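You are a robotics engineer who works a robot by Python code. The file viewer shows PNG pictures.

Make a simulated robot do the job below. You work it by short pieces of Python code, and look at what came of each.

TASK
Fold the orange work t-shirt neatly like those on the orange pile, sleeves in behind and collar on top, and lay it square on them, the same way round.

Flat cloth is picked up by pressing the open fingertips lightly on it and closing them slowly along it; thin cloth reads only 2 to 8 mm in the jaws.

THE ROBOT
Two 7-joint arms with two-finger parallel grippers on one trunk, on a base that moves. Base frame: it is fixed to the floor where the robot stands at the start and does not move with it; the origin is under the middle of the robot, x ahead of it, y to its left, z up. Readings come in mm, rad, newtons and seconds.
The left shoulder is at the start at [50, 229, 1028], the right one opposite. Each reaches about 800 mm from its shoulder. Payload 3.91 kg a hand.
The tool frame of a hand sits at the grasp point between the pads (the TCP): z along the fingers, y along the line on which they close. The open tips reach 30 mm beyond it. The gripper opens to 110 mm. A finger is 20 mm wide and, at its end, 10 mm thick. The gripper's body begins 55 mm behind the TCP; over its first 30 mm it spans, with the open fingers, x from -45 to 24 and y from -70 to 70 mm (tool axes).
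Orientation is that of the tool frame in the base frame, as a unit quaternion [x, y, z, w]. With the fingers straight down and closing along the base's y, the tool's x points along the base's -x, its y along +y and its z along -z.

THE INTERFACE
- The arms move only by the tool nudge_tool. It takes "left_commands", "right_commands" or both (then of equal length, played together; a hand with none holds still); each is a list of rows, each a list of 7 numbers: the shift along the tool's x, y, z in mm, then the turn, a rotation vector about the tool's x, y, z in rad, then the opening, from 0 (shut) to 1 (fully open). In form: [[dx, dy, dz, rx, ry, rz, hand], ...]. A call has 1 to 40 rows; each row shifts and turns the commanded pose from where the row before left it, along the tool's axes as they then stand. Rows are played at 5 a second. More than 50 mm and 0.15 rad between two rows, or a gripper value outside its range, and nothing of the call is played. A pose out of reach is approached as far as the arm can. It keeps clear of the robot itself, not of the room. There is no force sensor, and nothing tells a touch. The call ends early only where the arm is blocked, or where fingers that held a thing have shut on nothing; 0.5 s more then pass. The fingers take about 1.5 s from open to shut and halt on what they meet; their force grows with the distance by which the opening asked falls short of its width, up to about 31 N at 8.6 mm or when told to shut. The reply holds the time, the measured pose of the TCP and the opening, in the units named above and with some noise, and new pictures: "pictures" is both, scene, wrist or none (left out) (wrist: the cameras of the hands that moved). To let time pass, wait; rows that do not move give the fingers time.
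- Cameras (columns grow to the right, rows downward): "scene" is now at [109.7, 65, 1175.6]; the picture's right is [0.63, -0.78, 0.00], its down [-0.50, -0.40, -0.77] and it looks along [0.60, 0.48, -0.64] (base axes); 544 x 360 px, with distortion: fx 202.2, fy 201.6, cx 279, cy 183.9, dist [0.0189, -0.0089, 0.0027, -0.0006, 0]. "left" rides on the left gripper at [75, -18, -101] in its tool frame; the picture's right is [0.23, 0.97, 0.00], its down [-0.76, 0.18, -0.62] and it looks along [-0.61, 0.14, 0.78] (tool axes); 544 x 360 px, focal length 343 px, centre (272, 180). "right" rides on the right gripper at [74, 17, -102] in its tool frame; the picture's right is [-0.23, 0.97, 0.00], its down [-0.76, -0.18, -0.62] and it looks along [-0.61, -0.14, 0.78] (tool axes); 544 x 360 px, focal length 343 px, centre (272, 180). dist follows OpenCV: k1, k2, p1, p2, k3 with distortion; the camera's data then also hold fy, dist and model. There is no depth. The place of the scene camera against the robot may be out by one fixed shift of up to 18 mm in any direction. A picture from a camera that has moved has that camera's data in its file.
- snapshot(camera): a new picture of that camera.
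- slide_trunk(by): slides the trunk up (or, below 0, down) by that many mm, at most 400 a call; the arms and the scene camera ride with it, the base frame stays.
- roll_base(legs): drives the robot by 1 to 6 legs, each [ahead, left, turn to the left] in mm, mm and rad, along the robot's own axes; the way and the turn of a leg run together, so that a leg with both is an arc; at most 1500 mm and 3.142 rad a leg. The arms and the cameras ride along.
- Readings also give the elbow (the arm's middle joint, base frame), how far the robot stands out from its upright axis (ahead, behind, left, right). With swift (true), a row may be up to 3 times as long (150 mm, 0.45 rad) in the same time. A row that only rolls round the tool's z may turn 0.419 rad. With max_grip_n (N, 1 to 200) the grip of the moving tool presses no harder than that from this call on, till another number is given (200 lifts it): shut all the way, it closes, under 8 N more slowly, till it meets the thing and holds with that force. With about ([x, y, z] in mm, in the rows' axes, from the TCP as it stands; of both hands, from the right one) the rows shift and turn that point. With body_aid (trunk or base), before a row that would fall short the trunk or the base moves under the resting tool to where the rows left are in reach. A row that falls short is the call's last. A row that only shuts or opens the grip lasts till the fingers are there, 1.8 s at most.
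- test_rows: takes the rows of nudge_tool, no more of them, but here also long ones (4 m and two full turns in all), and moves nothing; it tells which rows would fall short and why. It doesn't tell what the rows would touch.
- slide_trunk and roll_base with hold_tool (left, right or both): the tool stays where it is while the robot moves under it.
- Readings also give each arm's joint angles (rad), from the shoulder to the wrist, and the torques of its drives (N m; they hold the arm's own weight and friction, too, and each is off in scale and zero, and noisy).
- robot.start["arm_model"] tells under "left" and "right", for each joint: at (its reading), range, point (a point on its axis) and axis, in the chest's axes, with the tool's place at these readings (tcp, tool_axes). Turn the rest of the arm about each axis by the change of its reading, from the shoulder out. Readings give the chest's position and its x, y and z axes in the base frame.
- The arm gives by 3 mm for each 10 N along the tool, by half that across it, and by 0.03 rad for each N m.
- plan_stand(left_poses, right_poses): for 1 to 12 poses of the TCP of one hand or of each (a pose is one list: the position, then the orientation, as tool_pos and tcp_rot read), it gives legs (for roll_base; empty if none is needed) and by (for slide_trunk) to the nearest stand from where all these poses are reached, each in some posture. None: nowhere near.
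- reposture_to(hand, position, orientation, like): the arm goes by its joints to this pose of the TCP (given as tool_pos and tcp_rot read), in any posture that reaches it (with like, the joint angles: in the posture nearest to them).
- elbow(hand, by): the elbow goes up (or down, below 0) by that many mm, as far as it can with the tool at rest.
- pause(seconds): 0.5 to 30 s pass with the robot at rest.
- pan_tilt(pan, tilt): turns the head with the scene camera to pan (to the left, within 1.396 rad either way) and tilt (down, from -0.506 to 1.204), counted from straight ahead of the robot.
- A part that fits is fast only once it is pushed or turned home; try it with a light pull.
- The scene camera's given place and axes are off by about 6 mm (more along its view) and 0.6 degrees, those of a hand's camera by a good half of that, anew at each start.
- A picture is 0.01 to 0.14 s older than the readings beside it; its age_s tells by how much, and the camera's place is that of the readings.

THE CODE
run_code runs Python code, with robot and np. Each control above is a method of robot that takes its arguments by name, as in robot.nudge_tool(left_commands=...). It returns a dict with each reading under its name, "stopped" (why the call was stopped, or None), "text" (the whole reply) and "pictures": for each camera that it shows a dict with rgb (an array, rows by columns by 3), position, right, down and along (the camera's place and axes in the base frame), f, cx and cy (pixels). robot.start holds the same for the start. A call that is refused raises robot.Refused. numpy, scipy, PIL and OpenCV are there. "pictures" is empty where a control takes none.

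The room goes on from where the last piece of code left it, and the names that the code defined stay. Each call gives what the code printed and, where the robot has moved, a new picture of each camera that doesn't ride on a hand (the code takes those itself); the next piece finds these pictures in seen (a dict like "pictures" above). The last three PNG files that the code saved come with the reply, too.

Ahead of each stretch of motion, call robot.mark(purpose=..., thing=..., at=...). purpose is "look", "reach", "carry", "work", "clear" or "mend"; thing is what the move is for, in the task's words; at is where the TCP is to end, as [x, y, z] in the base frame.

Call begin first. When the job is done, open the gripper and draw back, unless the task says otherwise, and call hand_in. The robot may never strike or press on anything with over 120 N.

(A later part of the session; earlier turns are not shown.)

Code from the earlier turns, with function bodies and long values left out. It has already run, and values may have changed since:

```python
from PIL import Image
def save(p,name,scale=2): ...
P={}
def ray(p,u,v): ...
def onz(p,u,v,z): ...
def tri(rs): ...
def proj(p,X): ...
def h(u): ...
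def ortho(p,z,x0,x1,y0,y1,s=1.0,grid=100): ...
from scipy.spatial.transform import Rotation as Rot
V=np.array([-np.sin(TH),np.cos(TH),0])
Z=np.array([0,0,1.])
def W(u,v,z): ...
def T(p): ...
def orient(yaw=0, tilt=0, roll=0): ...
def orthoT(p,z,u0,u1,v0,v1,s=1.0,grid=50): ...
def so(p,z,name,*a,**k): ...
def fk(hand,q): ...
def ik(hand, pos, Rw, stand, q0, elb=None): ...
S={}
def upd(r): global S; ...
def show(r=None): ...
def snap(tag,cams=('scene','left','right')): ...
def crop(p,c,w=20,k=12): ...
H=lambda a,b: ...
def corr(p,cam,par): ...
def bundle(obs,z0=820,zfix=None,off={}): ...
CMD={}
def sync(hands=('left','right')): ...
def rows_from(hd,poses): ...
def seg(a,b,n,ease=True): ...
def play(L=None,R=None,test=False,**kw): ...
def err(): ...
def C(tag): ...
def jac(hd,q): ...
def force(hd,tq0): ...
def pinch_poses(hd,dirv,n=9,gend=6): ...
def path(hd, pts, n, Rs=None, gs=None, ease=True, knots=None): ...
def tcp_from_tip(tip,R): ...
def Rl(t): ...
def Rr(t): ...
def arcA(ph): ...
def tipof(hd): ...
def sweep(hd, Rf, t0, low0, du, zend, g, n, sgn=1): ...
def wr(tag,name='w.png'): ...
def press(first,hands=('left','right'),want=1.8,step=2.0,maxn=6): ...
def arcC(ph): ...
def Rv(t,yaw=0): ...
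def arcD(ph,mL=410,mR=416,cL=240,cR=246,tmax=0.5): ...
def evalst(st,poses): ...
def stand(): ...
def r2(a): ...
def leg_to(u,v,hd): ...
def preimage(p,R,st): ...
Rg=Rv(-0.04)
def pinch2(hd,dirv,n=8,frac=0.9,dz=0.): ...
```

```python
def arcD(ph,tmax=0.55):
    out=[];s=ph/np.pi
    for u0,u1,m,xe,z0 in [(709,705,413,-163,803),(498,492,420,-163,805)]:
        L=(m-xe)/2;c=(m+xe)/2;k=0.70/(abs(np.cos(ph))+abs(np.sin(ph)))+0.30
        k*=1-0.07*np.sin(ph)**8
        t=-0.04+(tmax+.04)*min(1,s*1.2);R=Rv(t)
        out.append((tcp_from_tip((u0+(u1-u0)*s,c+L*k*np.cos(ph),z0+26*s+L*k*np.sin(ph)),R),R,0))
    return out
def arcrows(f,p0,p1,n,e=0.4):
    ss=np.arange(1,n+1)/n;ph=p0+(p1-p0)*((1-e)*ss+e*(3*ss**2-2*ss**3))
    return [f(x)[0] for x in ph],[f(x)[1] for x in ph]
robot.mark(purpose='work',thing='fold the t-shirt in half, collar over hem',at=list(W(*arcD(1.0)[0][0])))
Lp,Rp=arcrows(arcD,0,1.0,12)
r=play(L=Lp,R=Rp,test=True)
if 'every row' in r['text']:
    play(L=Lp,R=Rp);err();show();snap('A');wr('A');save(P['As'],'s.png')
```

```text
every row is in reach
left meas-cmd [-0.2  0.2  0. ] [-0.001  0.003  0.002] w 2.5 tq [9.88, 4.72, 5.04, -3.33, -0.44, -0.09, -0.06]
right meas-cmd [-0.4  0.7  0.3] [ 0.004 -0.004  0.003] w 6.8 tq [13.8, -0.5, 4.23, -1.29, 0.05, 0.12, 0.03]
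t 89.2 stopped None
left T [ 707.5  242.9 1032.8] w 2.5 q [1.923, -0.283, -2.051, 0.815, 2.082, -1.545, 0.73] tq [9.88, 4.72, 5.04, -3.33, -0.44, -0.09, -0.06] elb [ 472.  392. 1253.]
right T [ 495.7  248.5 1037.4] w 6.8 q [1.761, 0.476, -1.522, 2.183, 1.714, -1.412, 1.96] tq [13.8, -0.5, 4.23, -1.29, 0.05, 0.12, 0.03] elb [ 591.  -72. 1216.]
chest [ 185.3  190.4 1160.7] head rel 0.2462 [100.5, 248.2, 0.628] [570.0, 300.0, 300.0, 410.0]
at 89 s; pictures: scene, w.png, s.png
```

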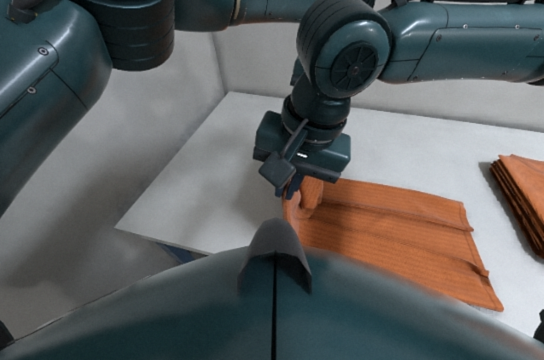

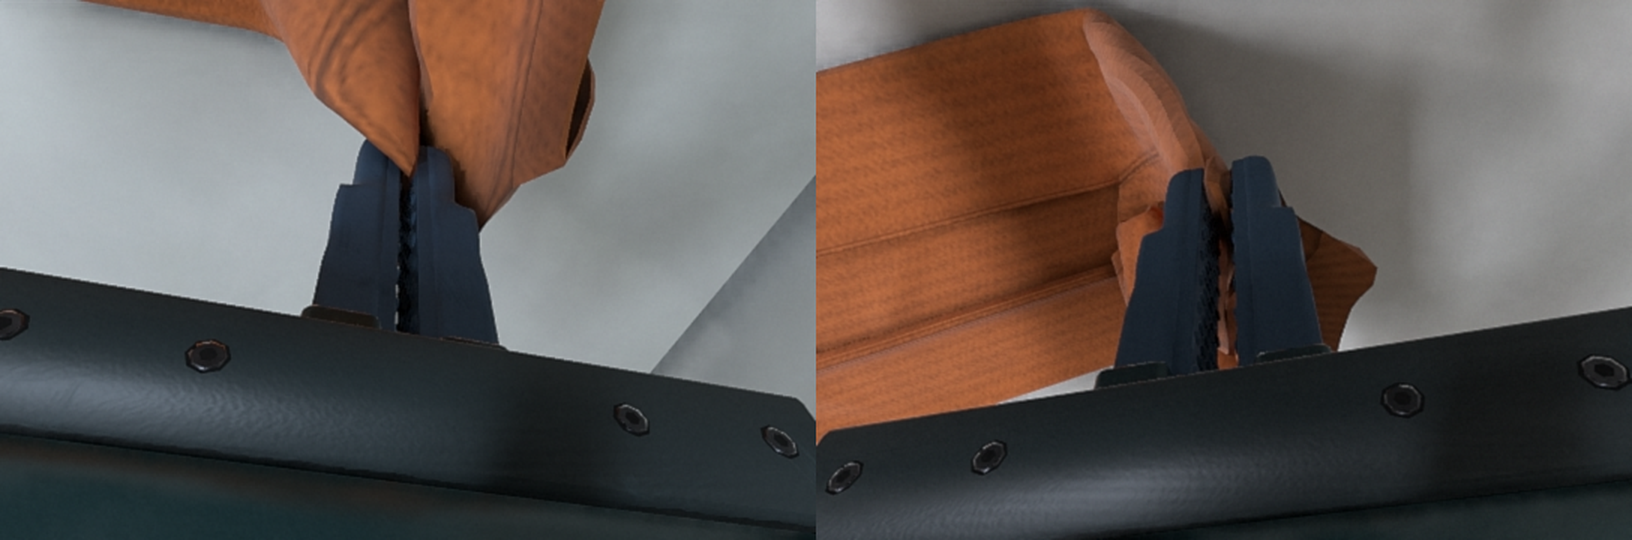

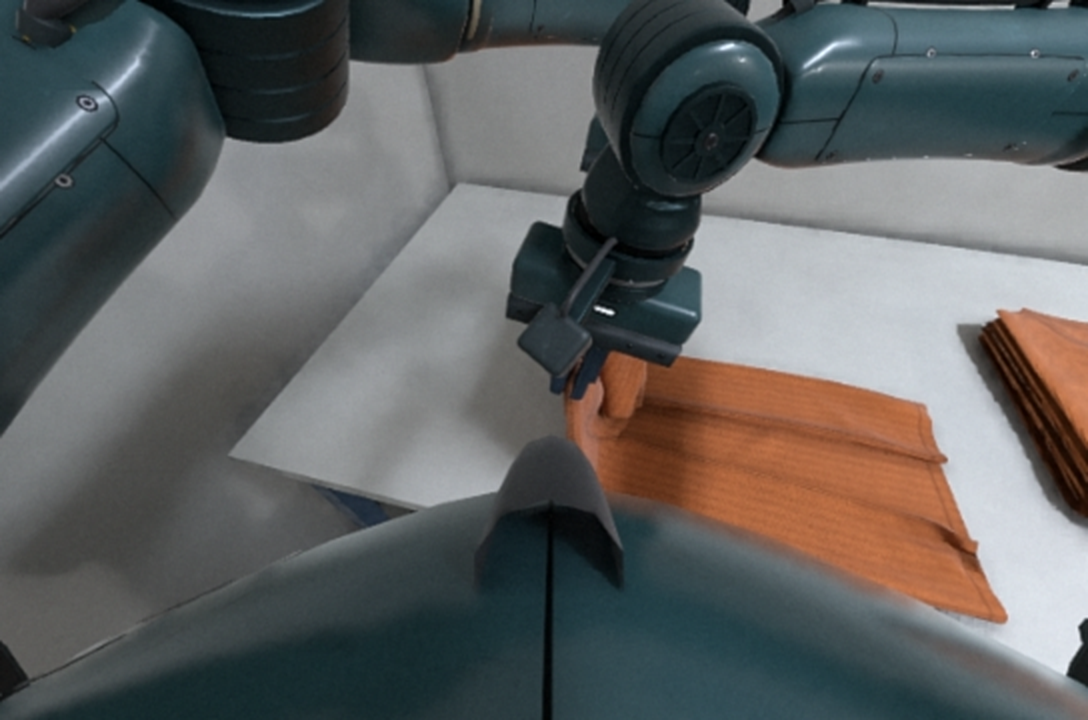

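```python
def resync0():
    sync()
    for hd in CMD: CMD[hd][2]=0
robot.mark(purpose='work',thing='fold the t-shirt in half, collar over hem',at=list(W(*arcD(2.1)[0][0])))
upd(robot.roll_base(legs=[leg_to(205,22,0)],hold_tool='both'));show();err();resync0()
Lp,Rp=arcrows(arcD,1.0,2.1,12)
r=play(L=Lp,R=Rp,test=True)
if 'every row' in r['text'] and not S['stopped']:
    play(L=Lp,R=Rp);err();show()
snap('B');wr('B');save(P['Bs'],'s.png')
```

```text
t 93.2 stopped None
left T [ 708.2  240.3 1032. ] w 2.5 q [2.157, 0.548, -2.25, 1.58, 1.951, -1.391, 0.808] tq [8.99, -0.61, 7.21, -2.7, -0.41, -0.21, -0.1] elb [ 489.  397. 1300.]
right T [ 497.2  245.2 1036.6] w 6.8 q [1.752, -0.339, -1.513, 1.421, 1.707, -1.408, 1.77] tq [13.06, 1.32, 5.01, -0.5, 0.01, 0.27, 0.12] elb [ 537.  -88. 1213.]
chest [ 205.5   19.2 1160.1] head rel -0.0001 [180.1, 92.4, 0.382] [550.0, 300.0, 450.0, 300.0]
left meas-cmd [ 0.5 -2.5 -0.8] [-0.003 -0.004 -0.003] w 2.5 tq [8.99, -0.61, 7.21, -2.7, -0.41, -0.21, -0.1]
right meas-cmd [ 1.1 -2.6 -0.5] [ 0.     0.001 -0.003] w 6.8 tq [13.06, 1.32, 5.01, -0.5, 0.01, 0.27, 0.12]
every row is in reach
left meas-cmd [ 0.3  0.7 -0.5] [-0.004  0.003  0.003] w 2.5 tq [9.81, 4.8, 5.01, -3.37, -0.46, -0.34, -0.05]
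right meas-cmd [-0.5  0.  -0.7] [ 0.     0.001 -0.001] w 6.5 tq [13.27, -0.04, 4.29, -0.63, 0.08, 0.32, 0.07]
t 96.1 stopped None
left T [ 706.6   -2.4 1044.5] w 2.5 q [1.976, -0.241, -2.1, 0.937, 2.044, -1.721, 1.0] tq [9.81, 4.8, 5.01, -3.37, -0.46, -0.34, -0.05] elb [ 533.  158. 1268.]
right T [ 493.4   -0.9 1048.7] w 6.5 q [1.58, 0.627, -1.335, 2.33, 1.681, -1.311, 1.724] tq [13.27, -0.04, 4.29, -0.63, 0.08, 0.32, 0.07] elb [ 518. -375. 1168.]
chest [ 205.5   19.6 1160.4] head rel -0.0001 [180.1, 92.5, 0.382] [550.0, 300.0, 300.0, 460.0]
at 96 s; pictures: scene, w.png, s.png
```

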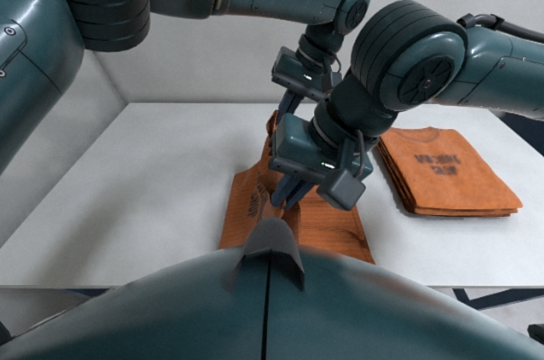

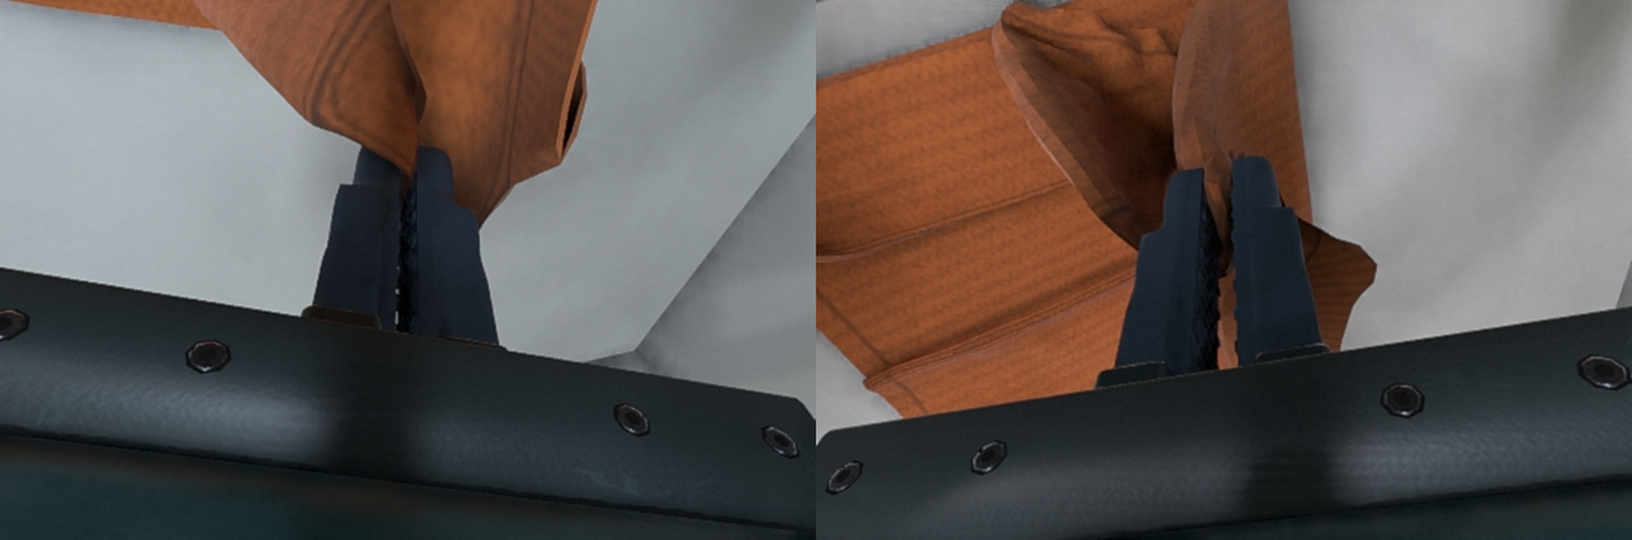

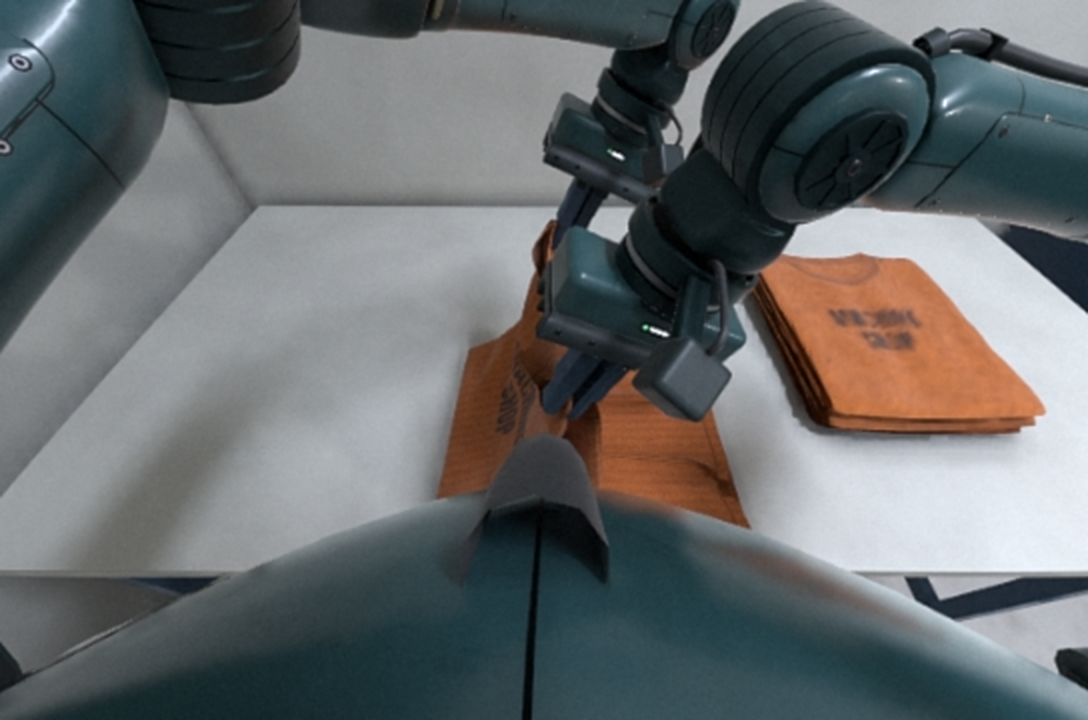

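```python
upd(robot.roll_base(legs=[leg_to(205,-215,0)],hold_tool='both'));show();err();resync0()
snap('C');save(P['Cr'],'r.png');save(P['Cs'],'s.png');save(P['Cl'],'l.png')
```

```text
t 102.1 stopped None
left T [ 707.1   -1.1 1044.8] w 2.5 q [2.157, 0.398, -2.258, 1.538, 1.883, -1.55, 0.895] tq [8.75, 0.56, 6.61, -3.52, -0.53, -0.37, -0.09] elb [ 505.  121. 1311.]
right T [ 494.3    1.3 1048.7] w 6.5 q [1.651, -0.171, -1.438, 1.667, 1.536, -1.271, 1.862] tq [14.0, -0.03, 5.38, -0.23, -0.04, 0.4, 0.05] elb [ 556. -370. 1186.]
chest [ 205.  -213.1 1159.8] head rel -0.0001 [270.8, -120.9, 0.381] [550.0, 300.0, 410.0, 300.0]
left meas-cmd [ 0.7  2.  -0.2] [-0.005  0.003  0.003] w 2.5 tq [8.75, 0.56, 6.61, -3.52, -0.53, -0.37, -0.09]
right meas-cmd [ 0.4  2.3 -0.7] [-0.003 -0.004 -0.003] w 6.5 tq [14.0, -0.03, 5.38, -0.23, -0.04, 0.4, 0.05]
at 102 s; pictures: scene, r.png, s.png, l.png
```

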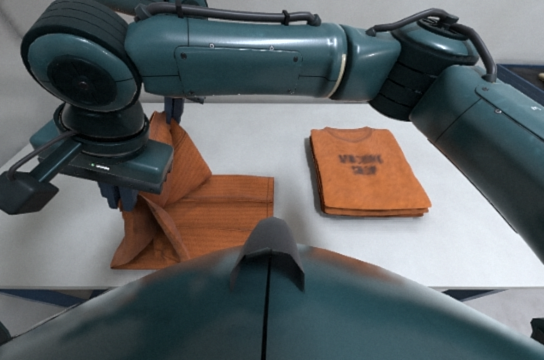

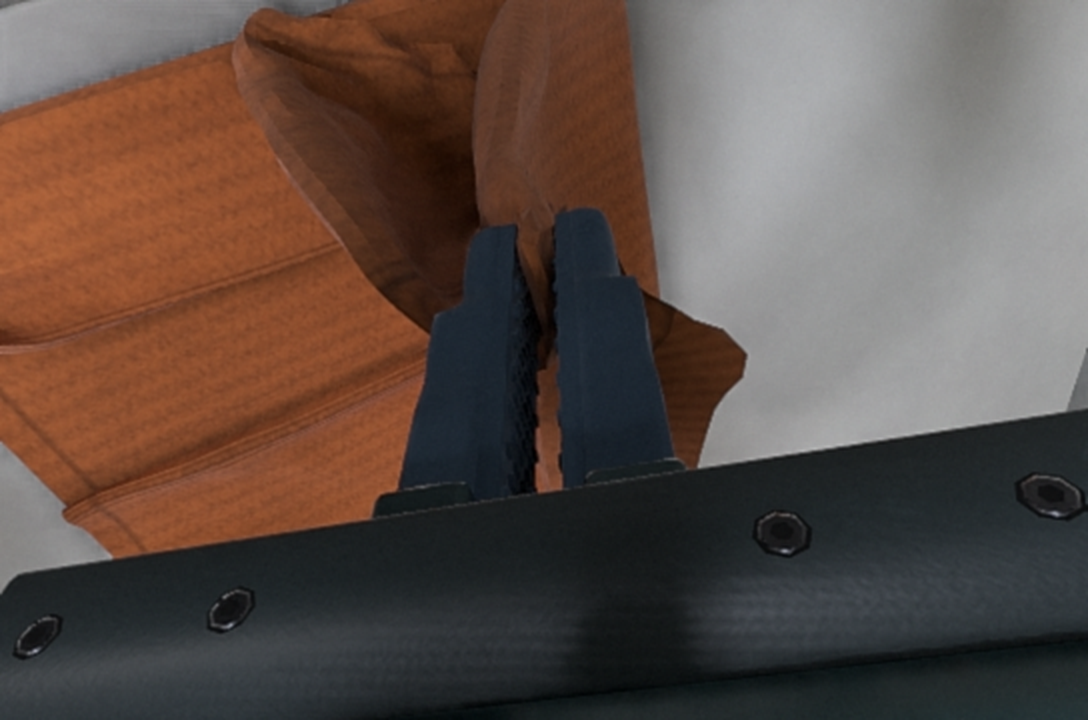

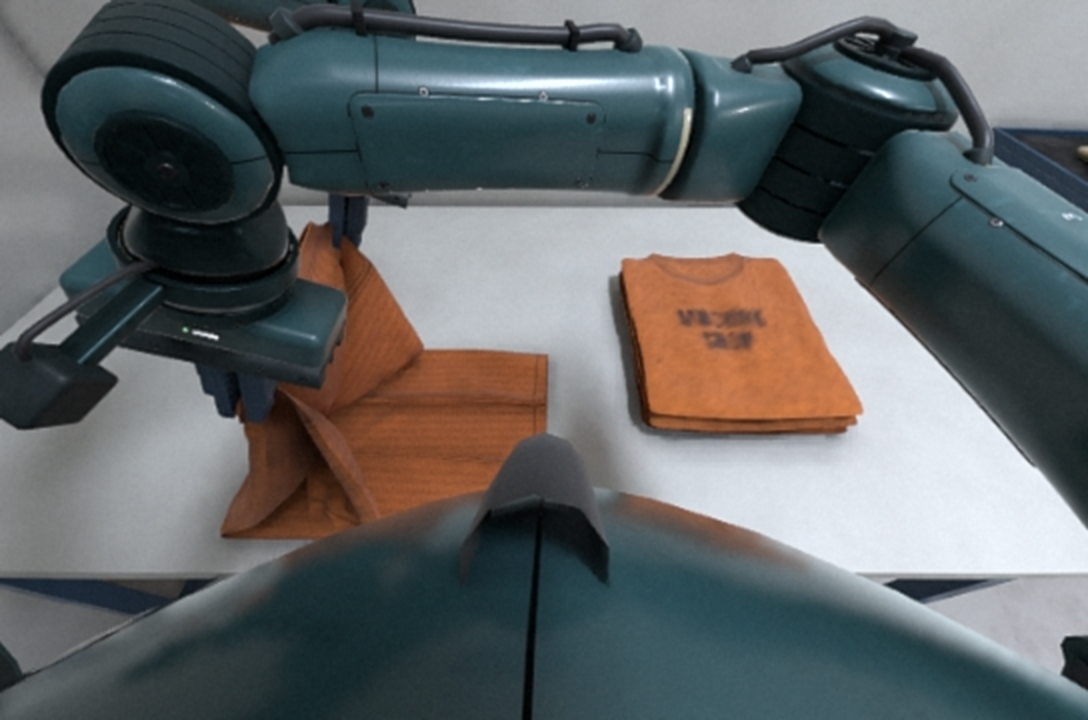

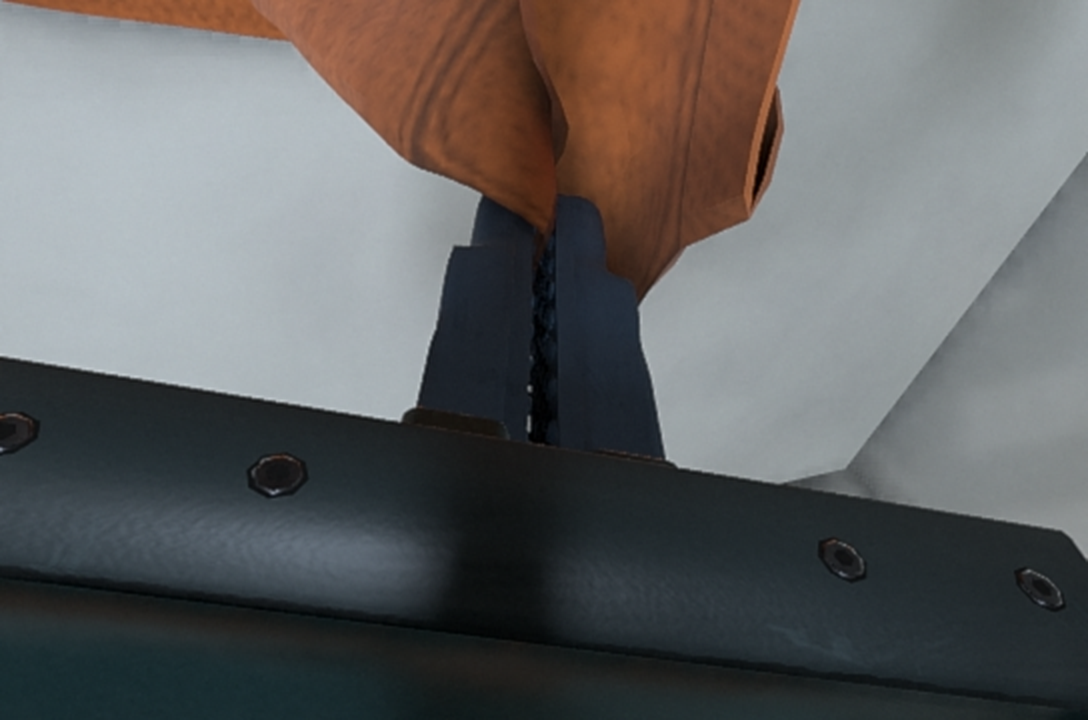

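```python
cs,cr,cl=C('Cs'),C('Cr'),C('Cl')
x,e=tri([ray(cs,*H(378,515)),ray(cr,*H(240,45))]);print(T(x),e)
for z in [808,830,860,890]:
    print(z,'near',T(onz(cs,*H(378,515),z)).round(),T(onz(cr,*H(245,25),z)).round(),'far',T(onz(cs,*H(422,350),z)).round(),T(onz(cl,*H(254,0),z)).round())
Image.fromarray(P['Cs']['rgb'][100:280,90:290]).resize((1200,1080),Image.BICUBIC).point(lambda x:min(255,int(255*(x/255)**0.7))).save('s.png')
so(cs,806,'o1.png',400,1050,-720,250,1.3)
Image.fromarray(P['Cr']['rgb'][0:240,40:360]).resize((1280,960),Image.BICUBIC).point(lambda x:min(255,int(255*(x/255)**0.6))).save('r.png')
```

```text
[469.195 -28.25  835.243] [np.float64(5.7), np.float64(5.7)]
808 near [484. -19. 808.] [461. -21. 808.] far [738. -16. 808.] [722. -22. 808.]
830 near [476. -28. 830.] [459. -21. 830.] far [719. -25. 830.] [716. -24. 830.]
860 near [466. -41. 860.] [455. -21. 860.] far [692. -39. 860.] [708. -27. 860.]
890 near [455. -54. 890.] [452. -21. 890.] far [665. -52. 890.] [700. -31. 890.]
at 102 s; pictures: s.png, o1.png, r.png
```

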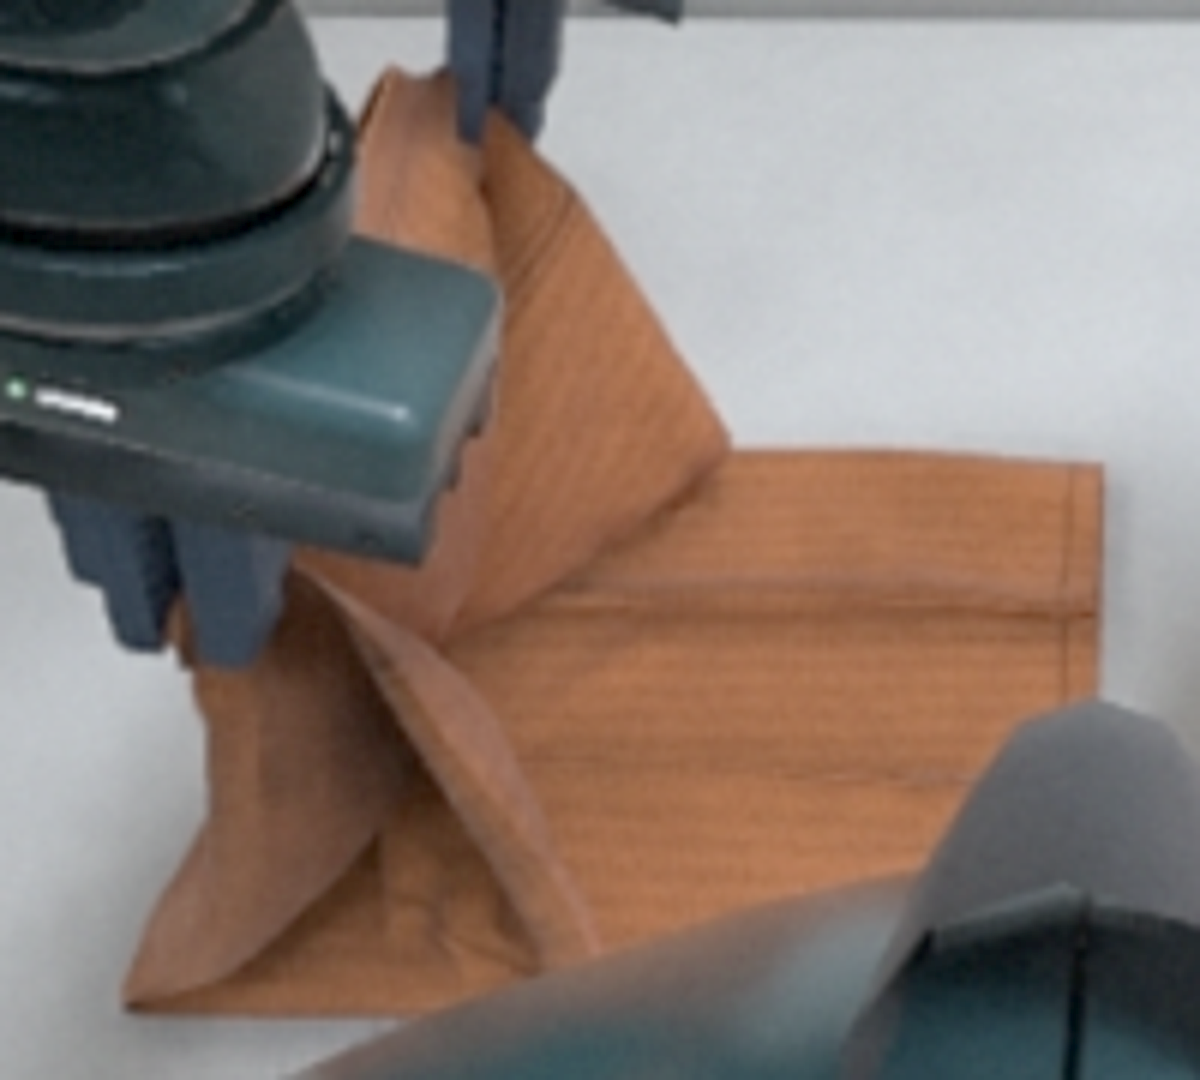

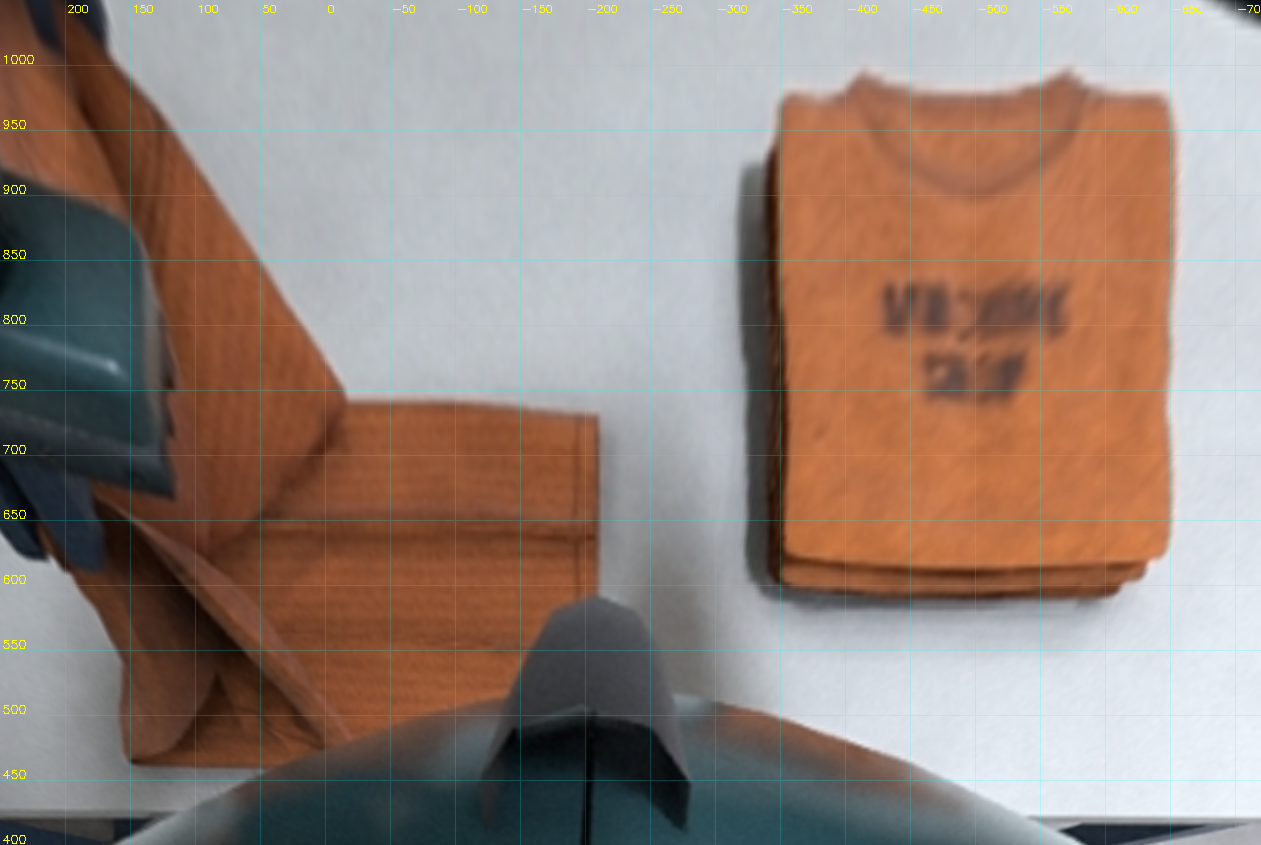

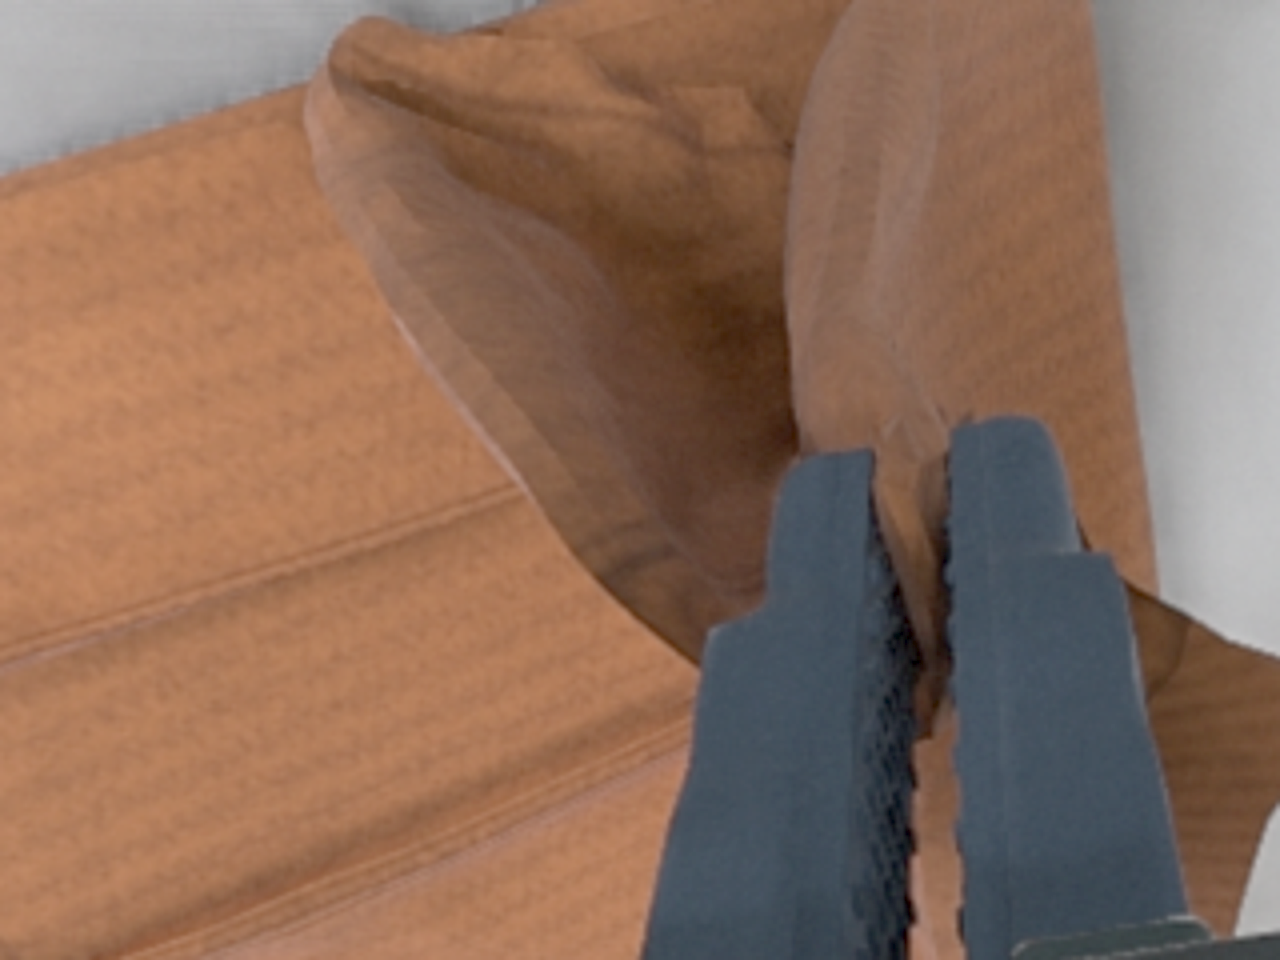

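```python
def arcD2(ph,w):
    (l,Rl_,_),(r_,Rr_,_)=arcD(ph);out=[]
    for p,R,du,lean in [(l,Rl_,-17,0.0),(r_,Rr_,40,0.3)]:
        tip=p+T(R.apply([0,0,30.]))+np.array([du*w,0,0]);R2=Rot.from_rotvec(-V*lean*w)*R
        out.append((tcp_from_tip(tip,R2),R2,0))
    return out
seq=[(2.09,.15),(2.08,.4),(2.08,.68),(2.09,.9),(2.12,1),(2.18,1),(2.26,1),(2.35,1),(2.44,1),(2.51,.97),(2.55,.93)]
Lp=[arcD2(*s)[0] for s in seq];Rp=[arcD2(*s)[1] for s in seq]
robot.mark(purpose='work',thing='fold the t-shirt in half, sleeves in behind',at=list(W(*Lp[-1][0])))
r=play(L=Lp,R=Rp,test=True)
if 'every row' in r['text']:
    play(L=Lp,R=Rp);err();show()
    snap('D');wr('D');Image.fromarray(P['Ds']['rgb'][100:280,90:290]).resize((1200,1080),Image.BICUBIC).point(lambda x:min(255,int(255*(x/255)**0.7))).save('s.png')
```

```text
every row is in reach
left meas-cmd [-0.  0. -0.] [-0.003  0.001 -0.003] w 2.5 tq [9.1, 1.58, 6.15, -2.08, -0.39, -0.49, -0.13]
right meas-cmd [-0.1 -0.1  0.4] [-0.003 -0.002  0.002] w 6.5 tq [13.39, -0.55, 4.8, -0.15, -0.37, 0.26, 0.06]
t 104.8 stopped None
left T [689.9 -82.4 979. ] w 2.5 q [1.979, 0.162, -2.206, 1.484, 1.831, -1.573, 1.122] tq [9.1, 1.58, 6.15, -2.08, -0.39, -0.49, -0.13] elb [ 543.   50. 1271.]
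right T [523.1 -81.4 982. ] w 6.5 q [1.59, 0.136, -1.655, 2.068, 1.08, -1.096, 1.986] tq [13.39, -0.55, 4.8, -0.15, -0.37, 0.26, 0.06] elb [ 565. -465. 1164.]
chest [ 205.  -213.3 1159.8] head rel -0.0001 [270.8, -120.9, 0.381] [530.0, 300.0, 330.0, 310.0]
at 105 s; pictures: scene, w.png, s.png
```

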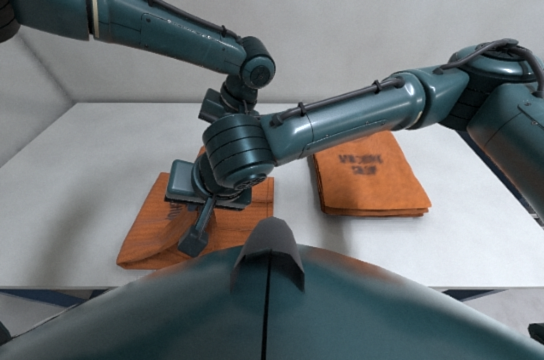

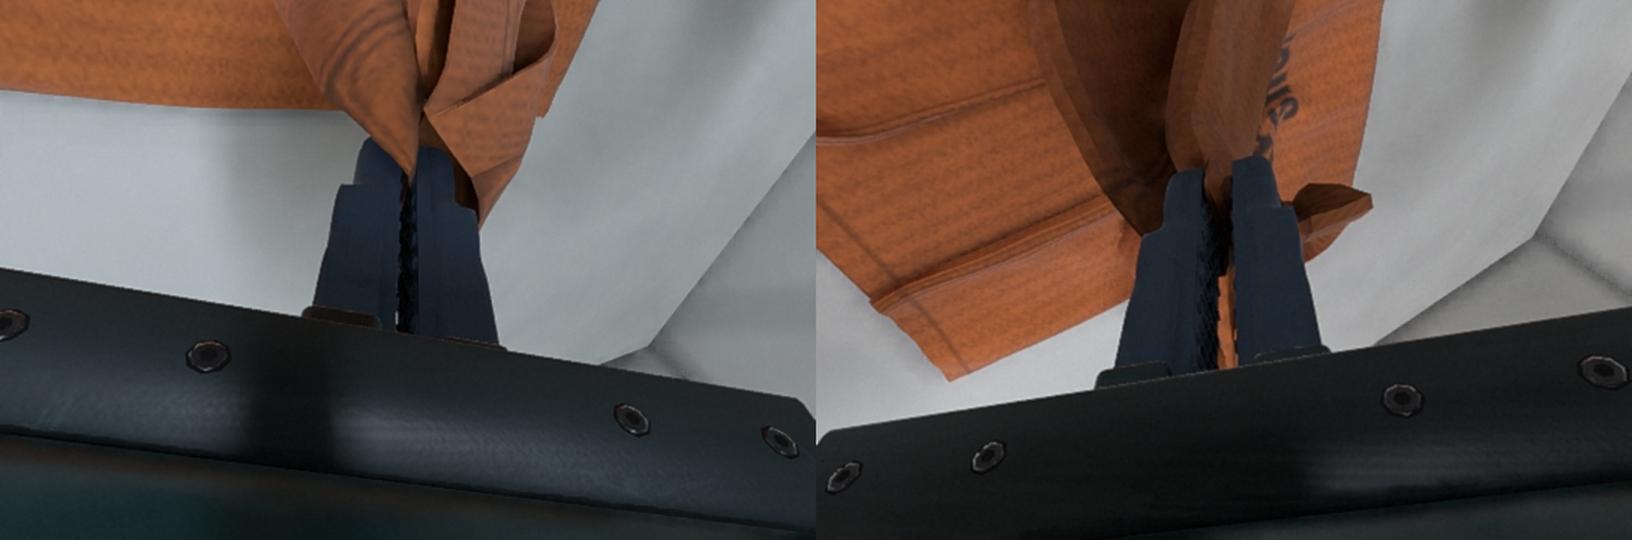

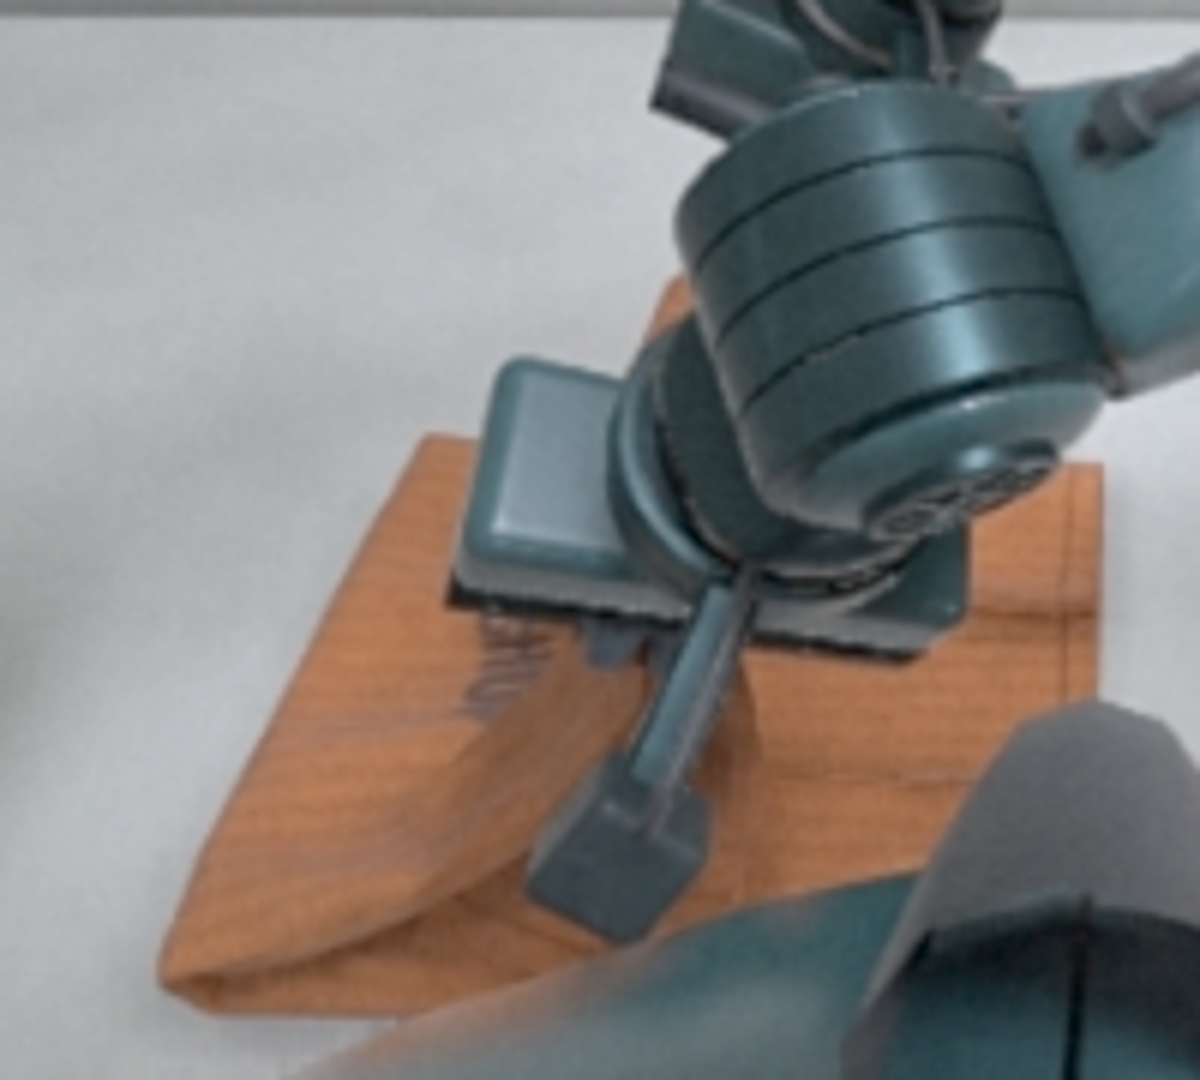

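```python
seq=[(2.60,.84),(2.67,.68),(2.75,.5),(2.83,.32),(2.91,.16),(2.99,.05),(3.06,0),(3.11,0),(np.pi,0)]
Lp=[arcD2(*s)[0] for s in seq];Rp=[arcD2(*s)[1] for s in seq]
robot.mark(purpose='work',thing='fold the t-shirt in half, collar over hem',at=list(W(*Lp[-1][0])))
r=play(L=Lp,R=Rp,test=True)
if 'every row' in r['text']:
    play(L=Lp,R=Rp);err();show()
    snap('E');wr('E');so(C('Es'),815,'o1.png',400,850,-350,250,2)
    a=orthoT(C('El'),812,620,820,-280,-40,3,grid=20);b=orthoT(C('Er'),812,420,620,-280,-40,3,grid=20)
    Image.fromarray(np.hstack([a,b])).save('o3.png')
```

```text
every row is in reach
left meas-cmd [-0.7 -1.  -0.3] [-0.002  0.004 -0.001] w 2.5 tq [10.07, 0.87, 5.06, -1.38, -0.65, -0.37, -0.05]
right meas-cmd [-0.5 -0.3  0. ] [0.003 0.    0.003] w 6.5 tq [12.9, -0.32, 4.04, 2.19, 0.05, 0.43, 0.03]
t 107.0 stopped None
left T [ 704.3 -179.7  854.3] w 2.5 q [1.566, -0.161, -2.143, 0.99, 1.656, -1.59, 1.126] tq [10.07, 0.87, 5.06, -1.38, -0.65, -0.37, -0.05] elb [ 558.  -51. 1147.]
right T [ 491.5 -179.   856.6] w 6.5 q [1.321, 0.483, -1.855, 2.169, 1.025, -0.836, 1.819] tq [12.9, -0.32, 4.04, 2.19, 0.05, 0.43, 0.03] elb [ 528. -570. 1084.]
chest [ 204.8 -214.1 1159.5] head rel -0.0001 [270.8, -121.0, 0.381] [550.0, 300.0, 300.0, 420.0]
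at 107 s; pictures: scene, w.png, o1.png, o3.png
```

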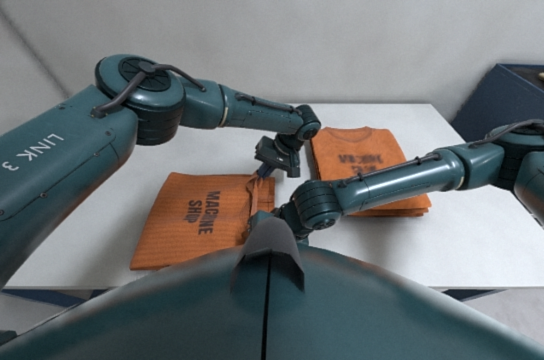

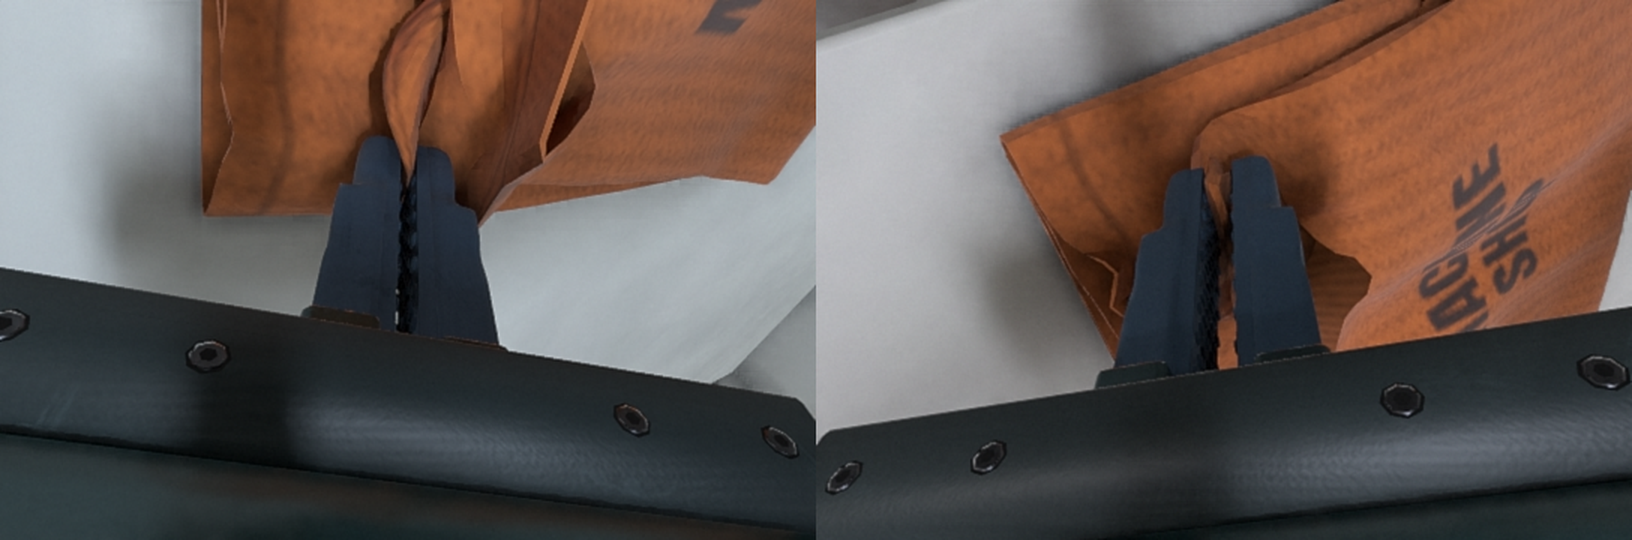

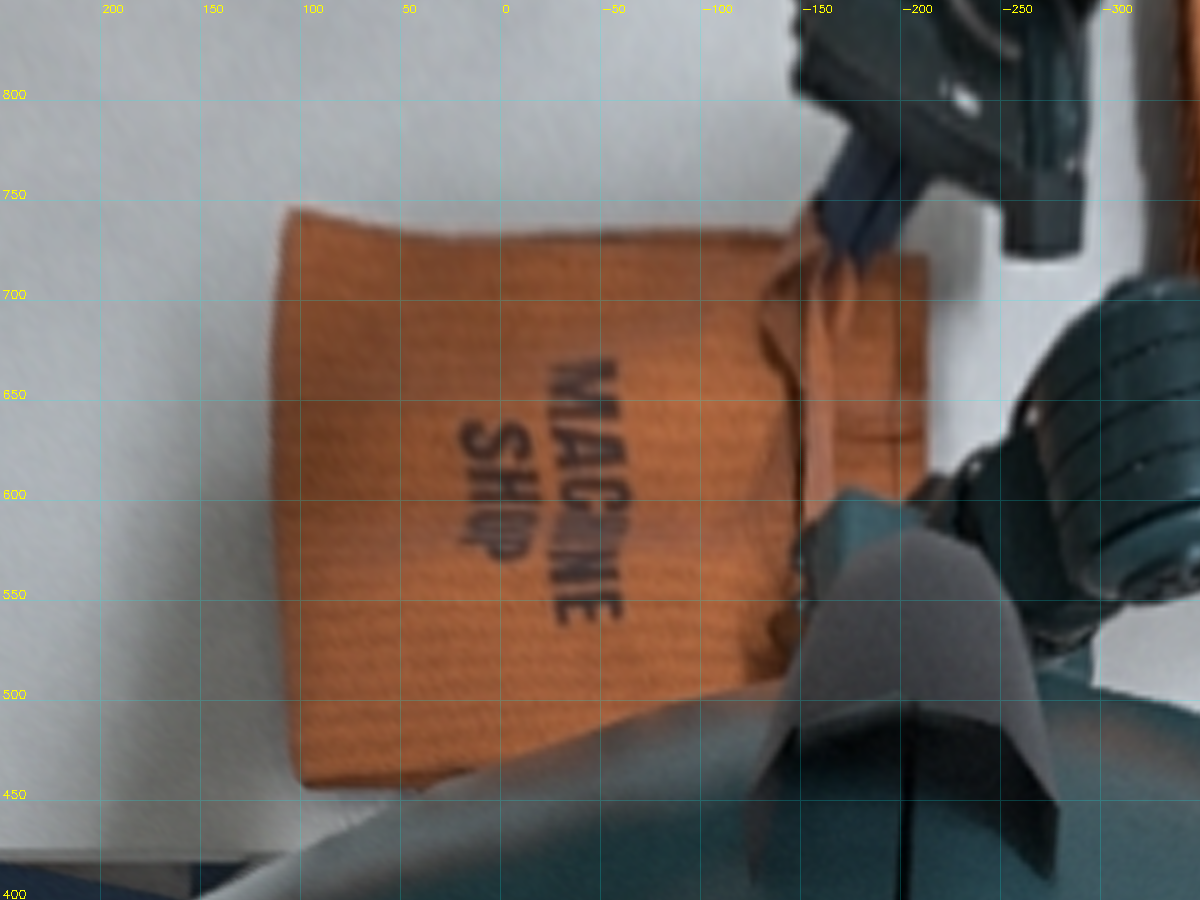

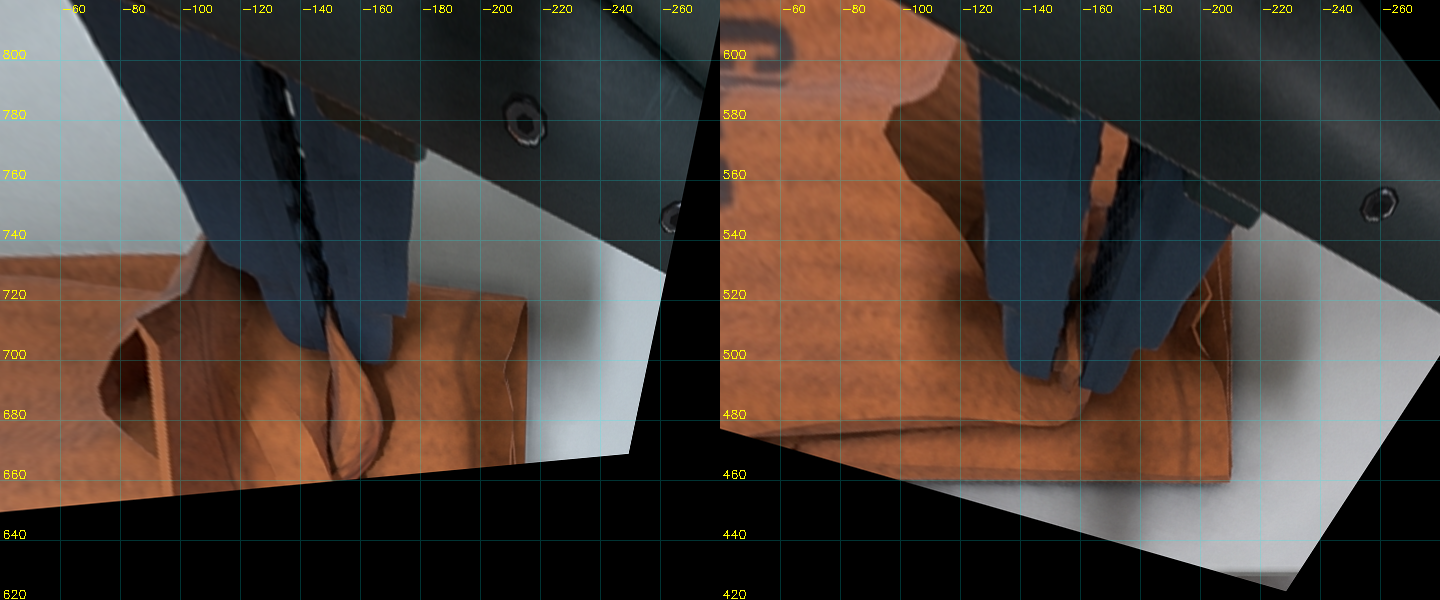

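```python
t0=0.55;dv=np.array([0,np.cos(t0),np.sin(t0)])
robot.mark(purpose='clear',thing='shoulders of the t-shirt',at=list(W(*(CMD['left'][0]+[0,-5,0]))))
pL,RLc,_=CMD['left'];pR,RRc,_=CMD['right']
Lp=[(pL+[0,-1,-1],RLc,0),(pL+[0,-2,-2],RLc,0)];Rp=[(pR+[-3,-1,-1],RRc,0),(pR+[-6,-2,-3],RRc,0)]
for i in range(1,6):
    gL=3+17*i/5;gR=7+48*i/5
    Lp.append((pL+[0,-2,-2]+dv*(gL-3)/2*0.4,RLc,max(gL,13)));Rp.append((pR+[-6,-2,-3]+dv*(gR-7)/2,RRc,gR))
play(L=Lp,R=Rp);err();snap('F');wr('F');so(C('Fs'),815,'o1.png',400,850,-350,250,2)
```

```text
left meas-cmd [ 0.5 -0.4  0.2] [-0.003  0.004 -0.001] w 20.5 tq [9.65, 0.9, 5.35, -1.94, -0.42, -0.53, -0.08]
right meas-cmd [-0.2  0.7  0.3] [ 0.001 -0.001 -0.   ] w 55.0 tq [13.07, -0.28, 4.31, 2.25, -0.11, 0.42, 0.04]
at 109 s; pictures: scene, w.png, o1.png
```

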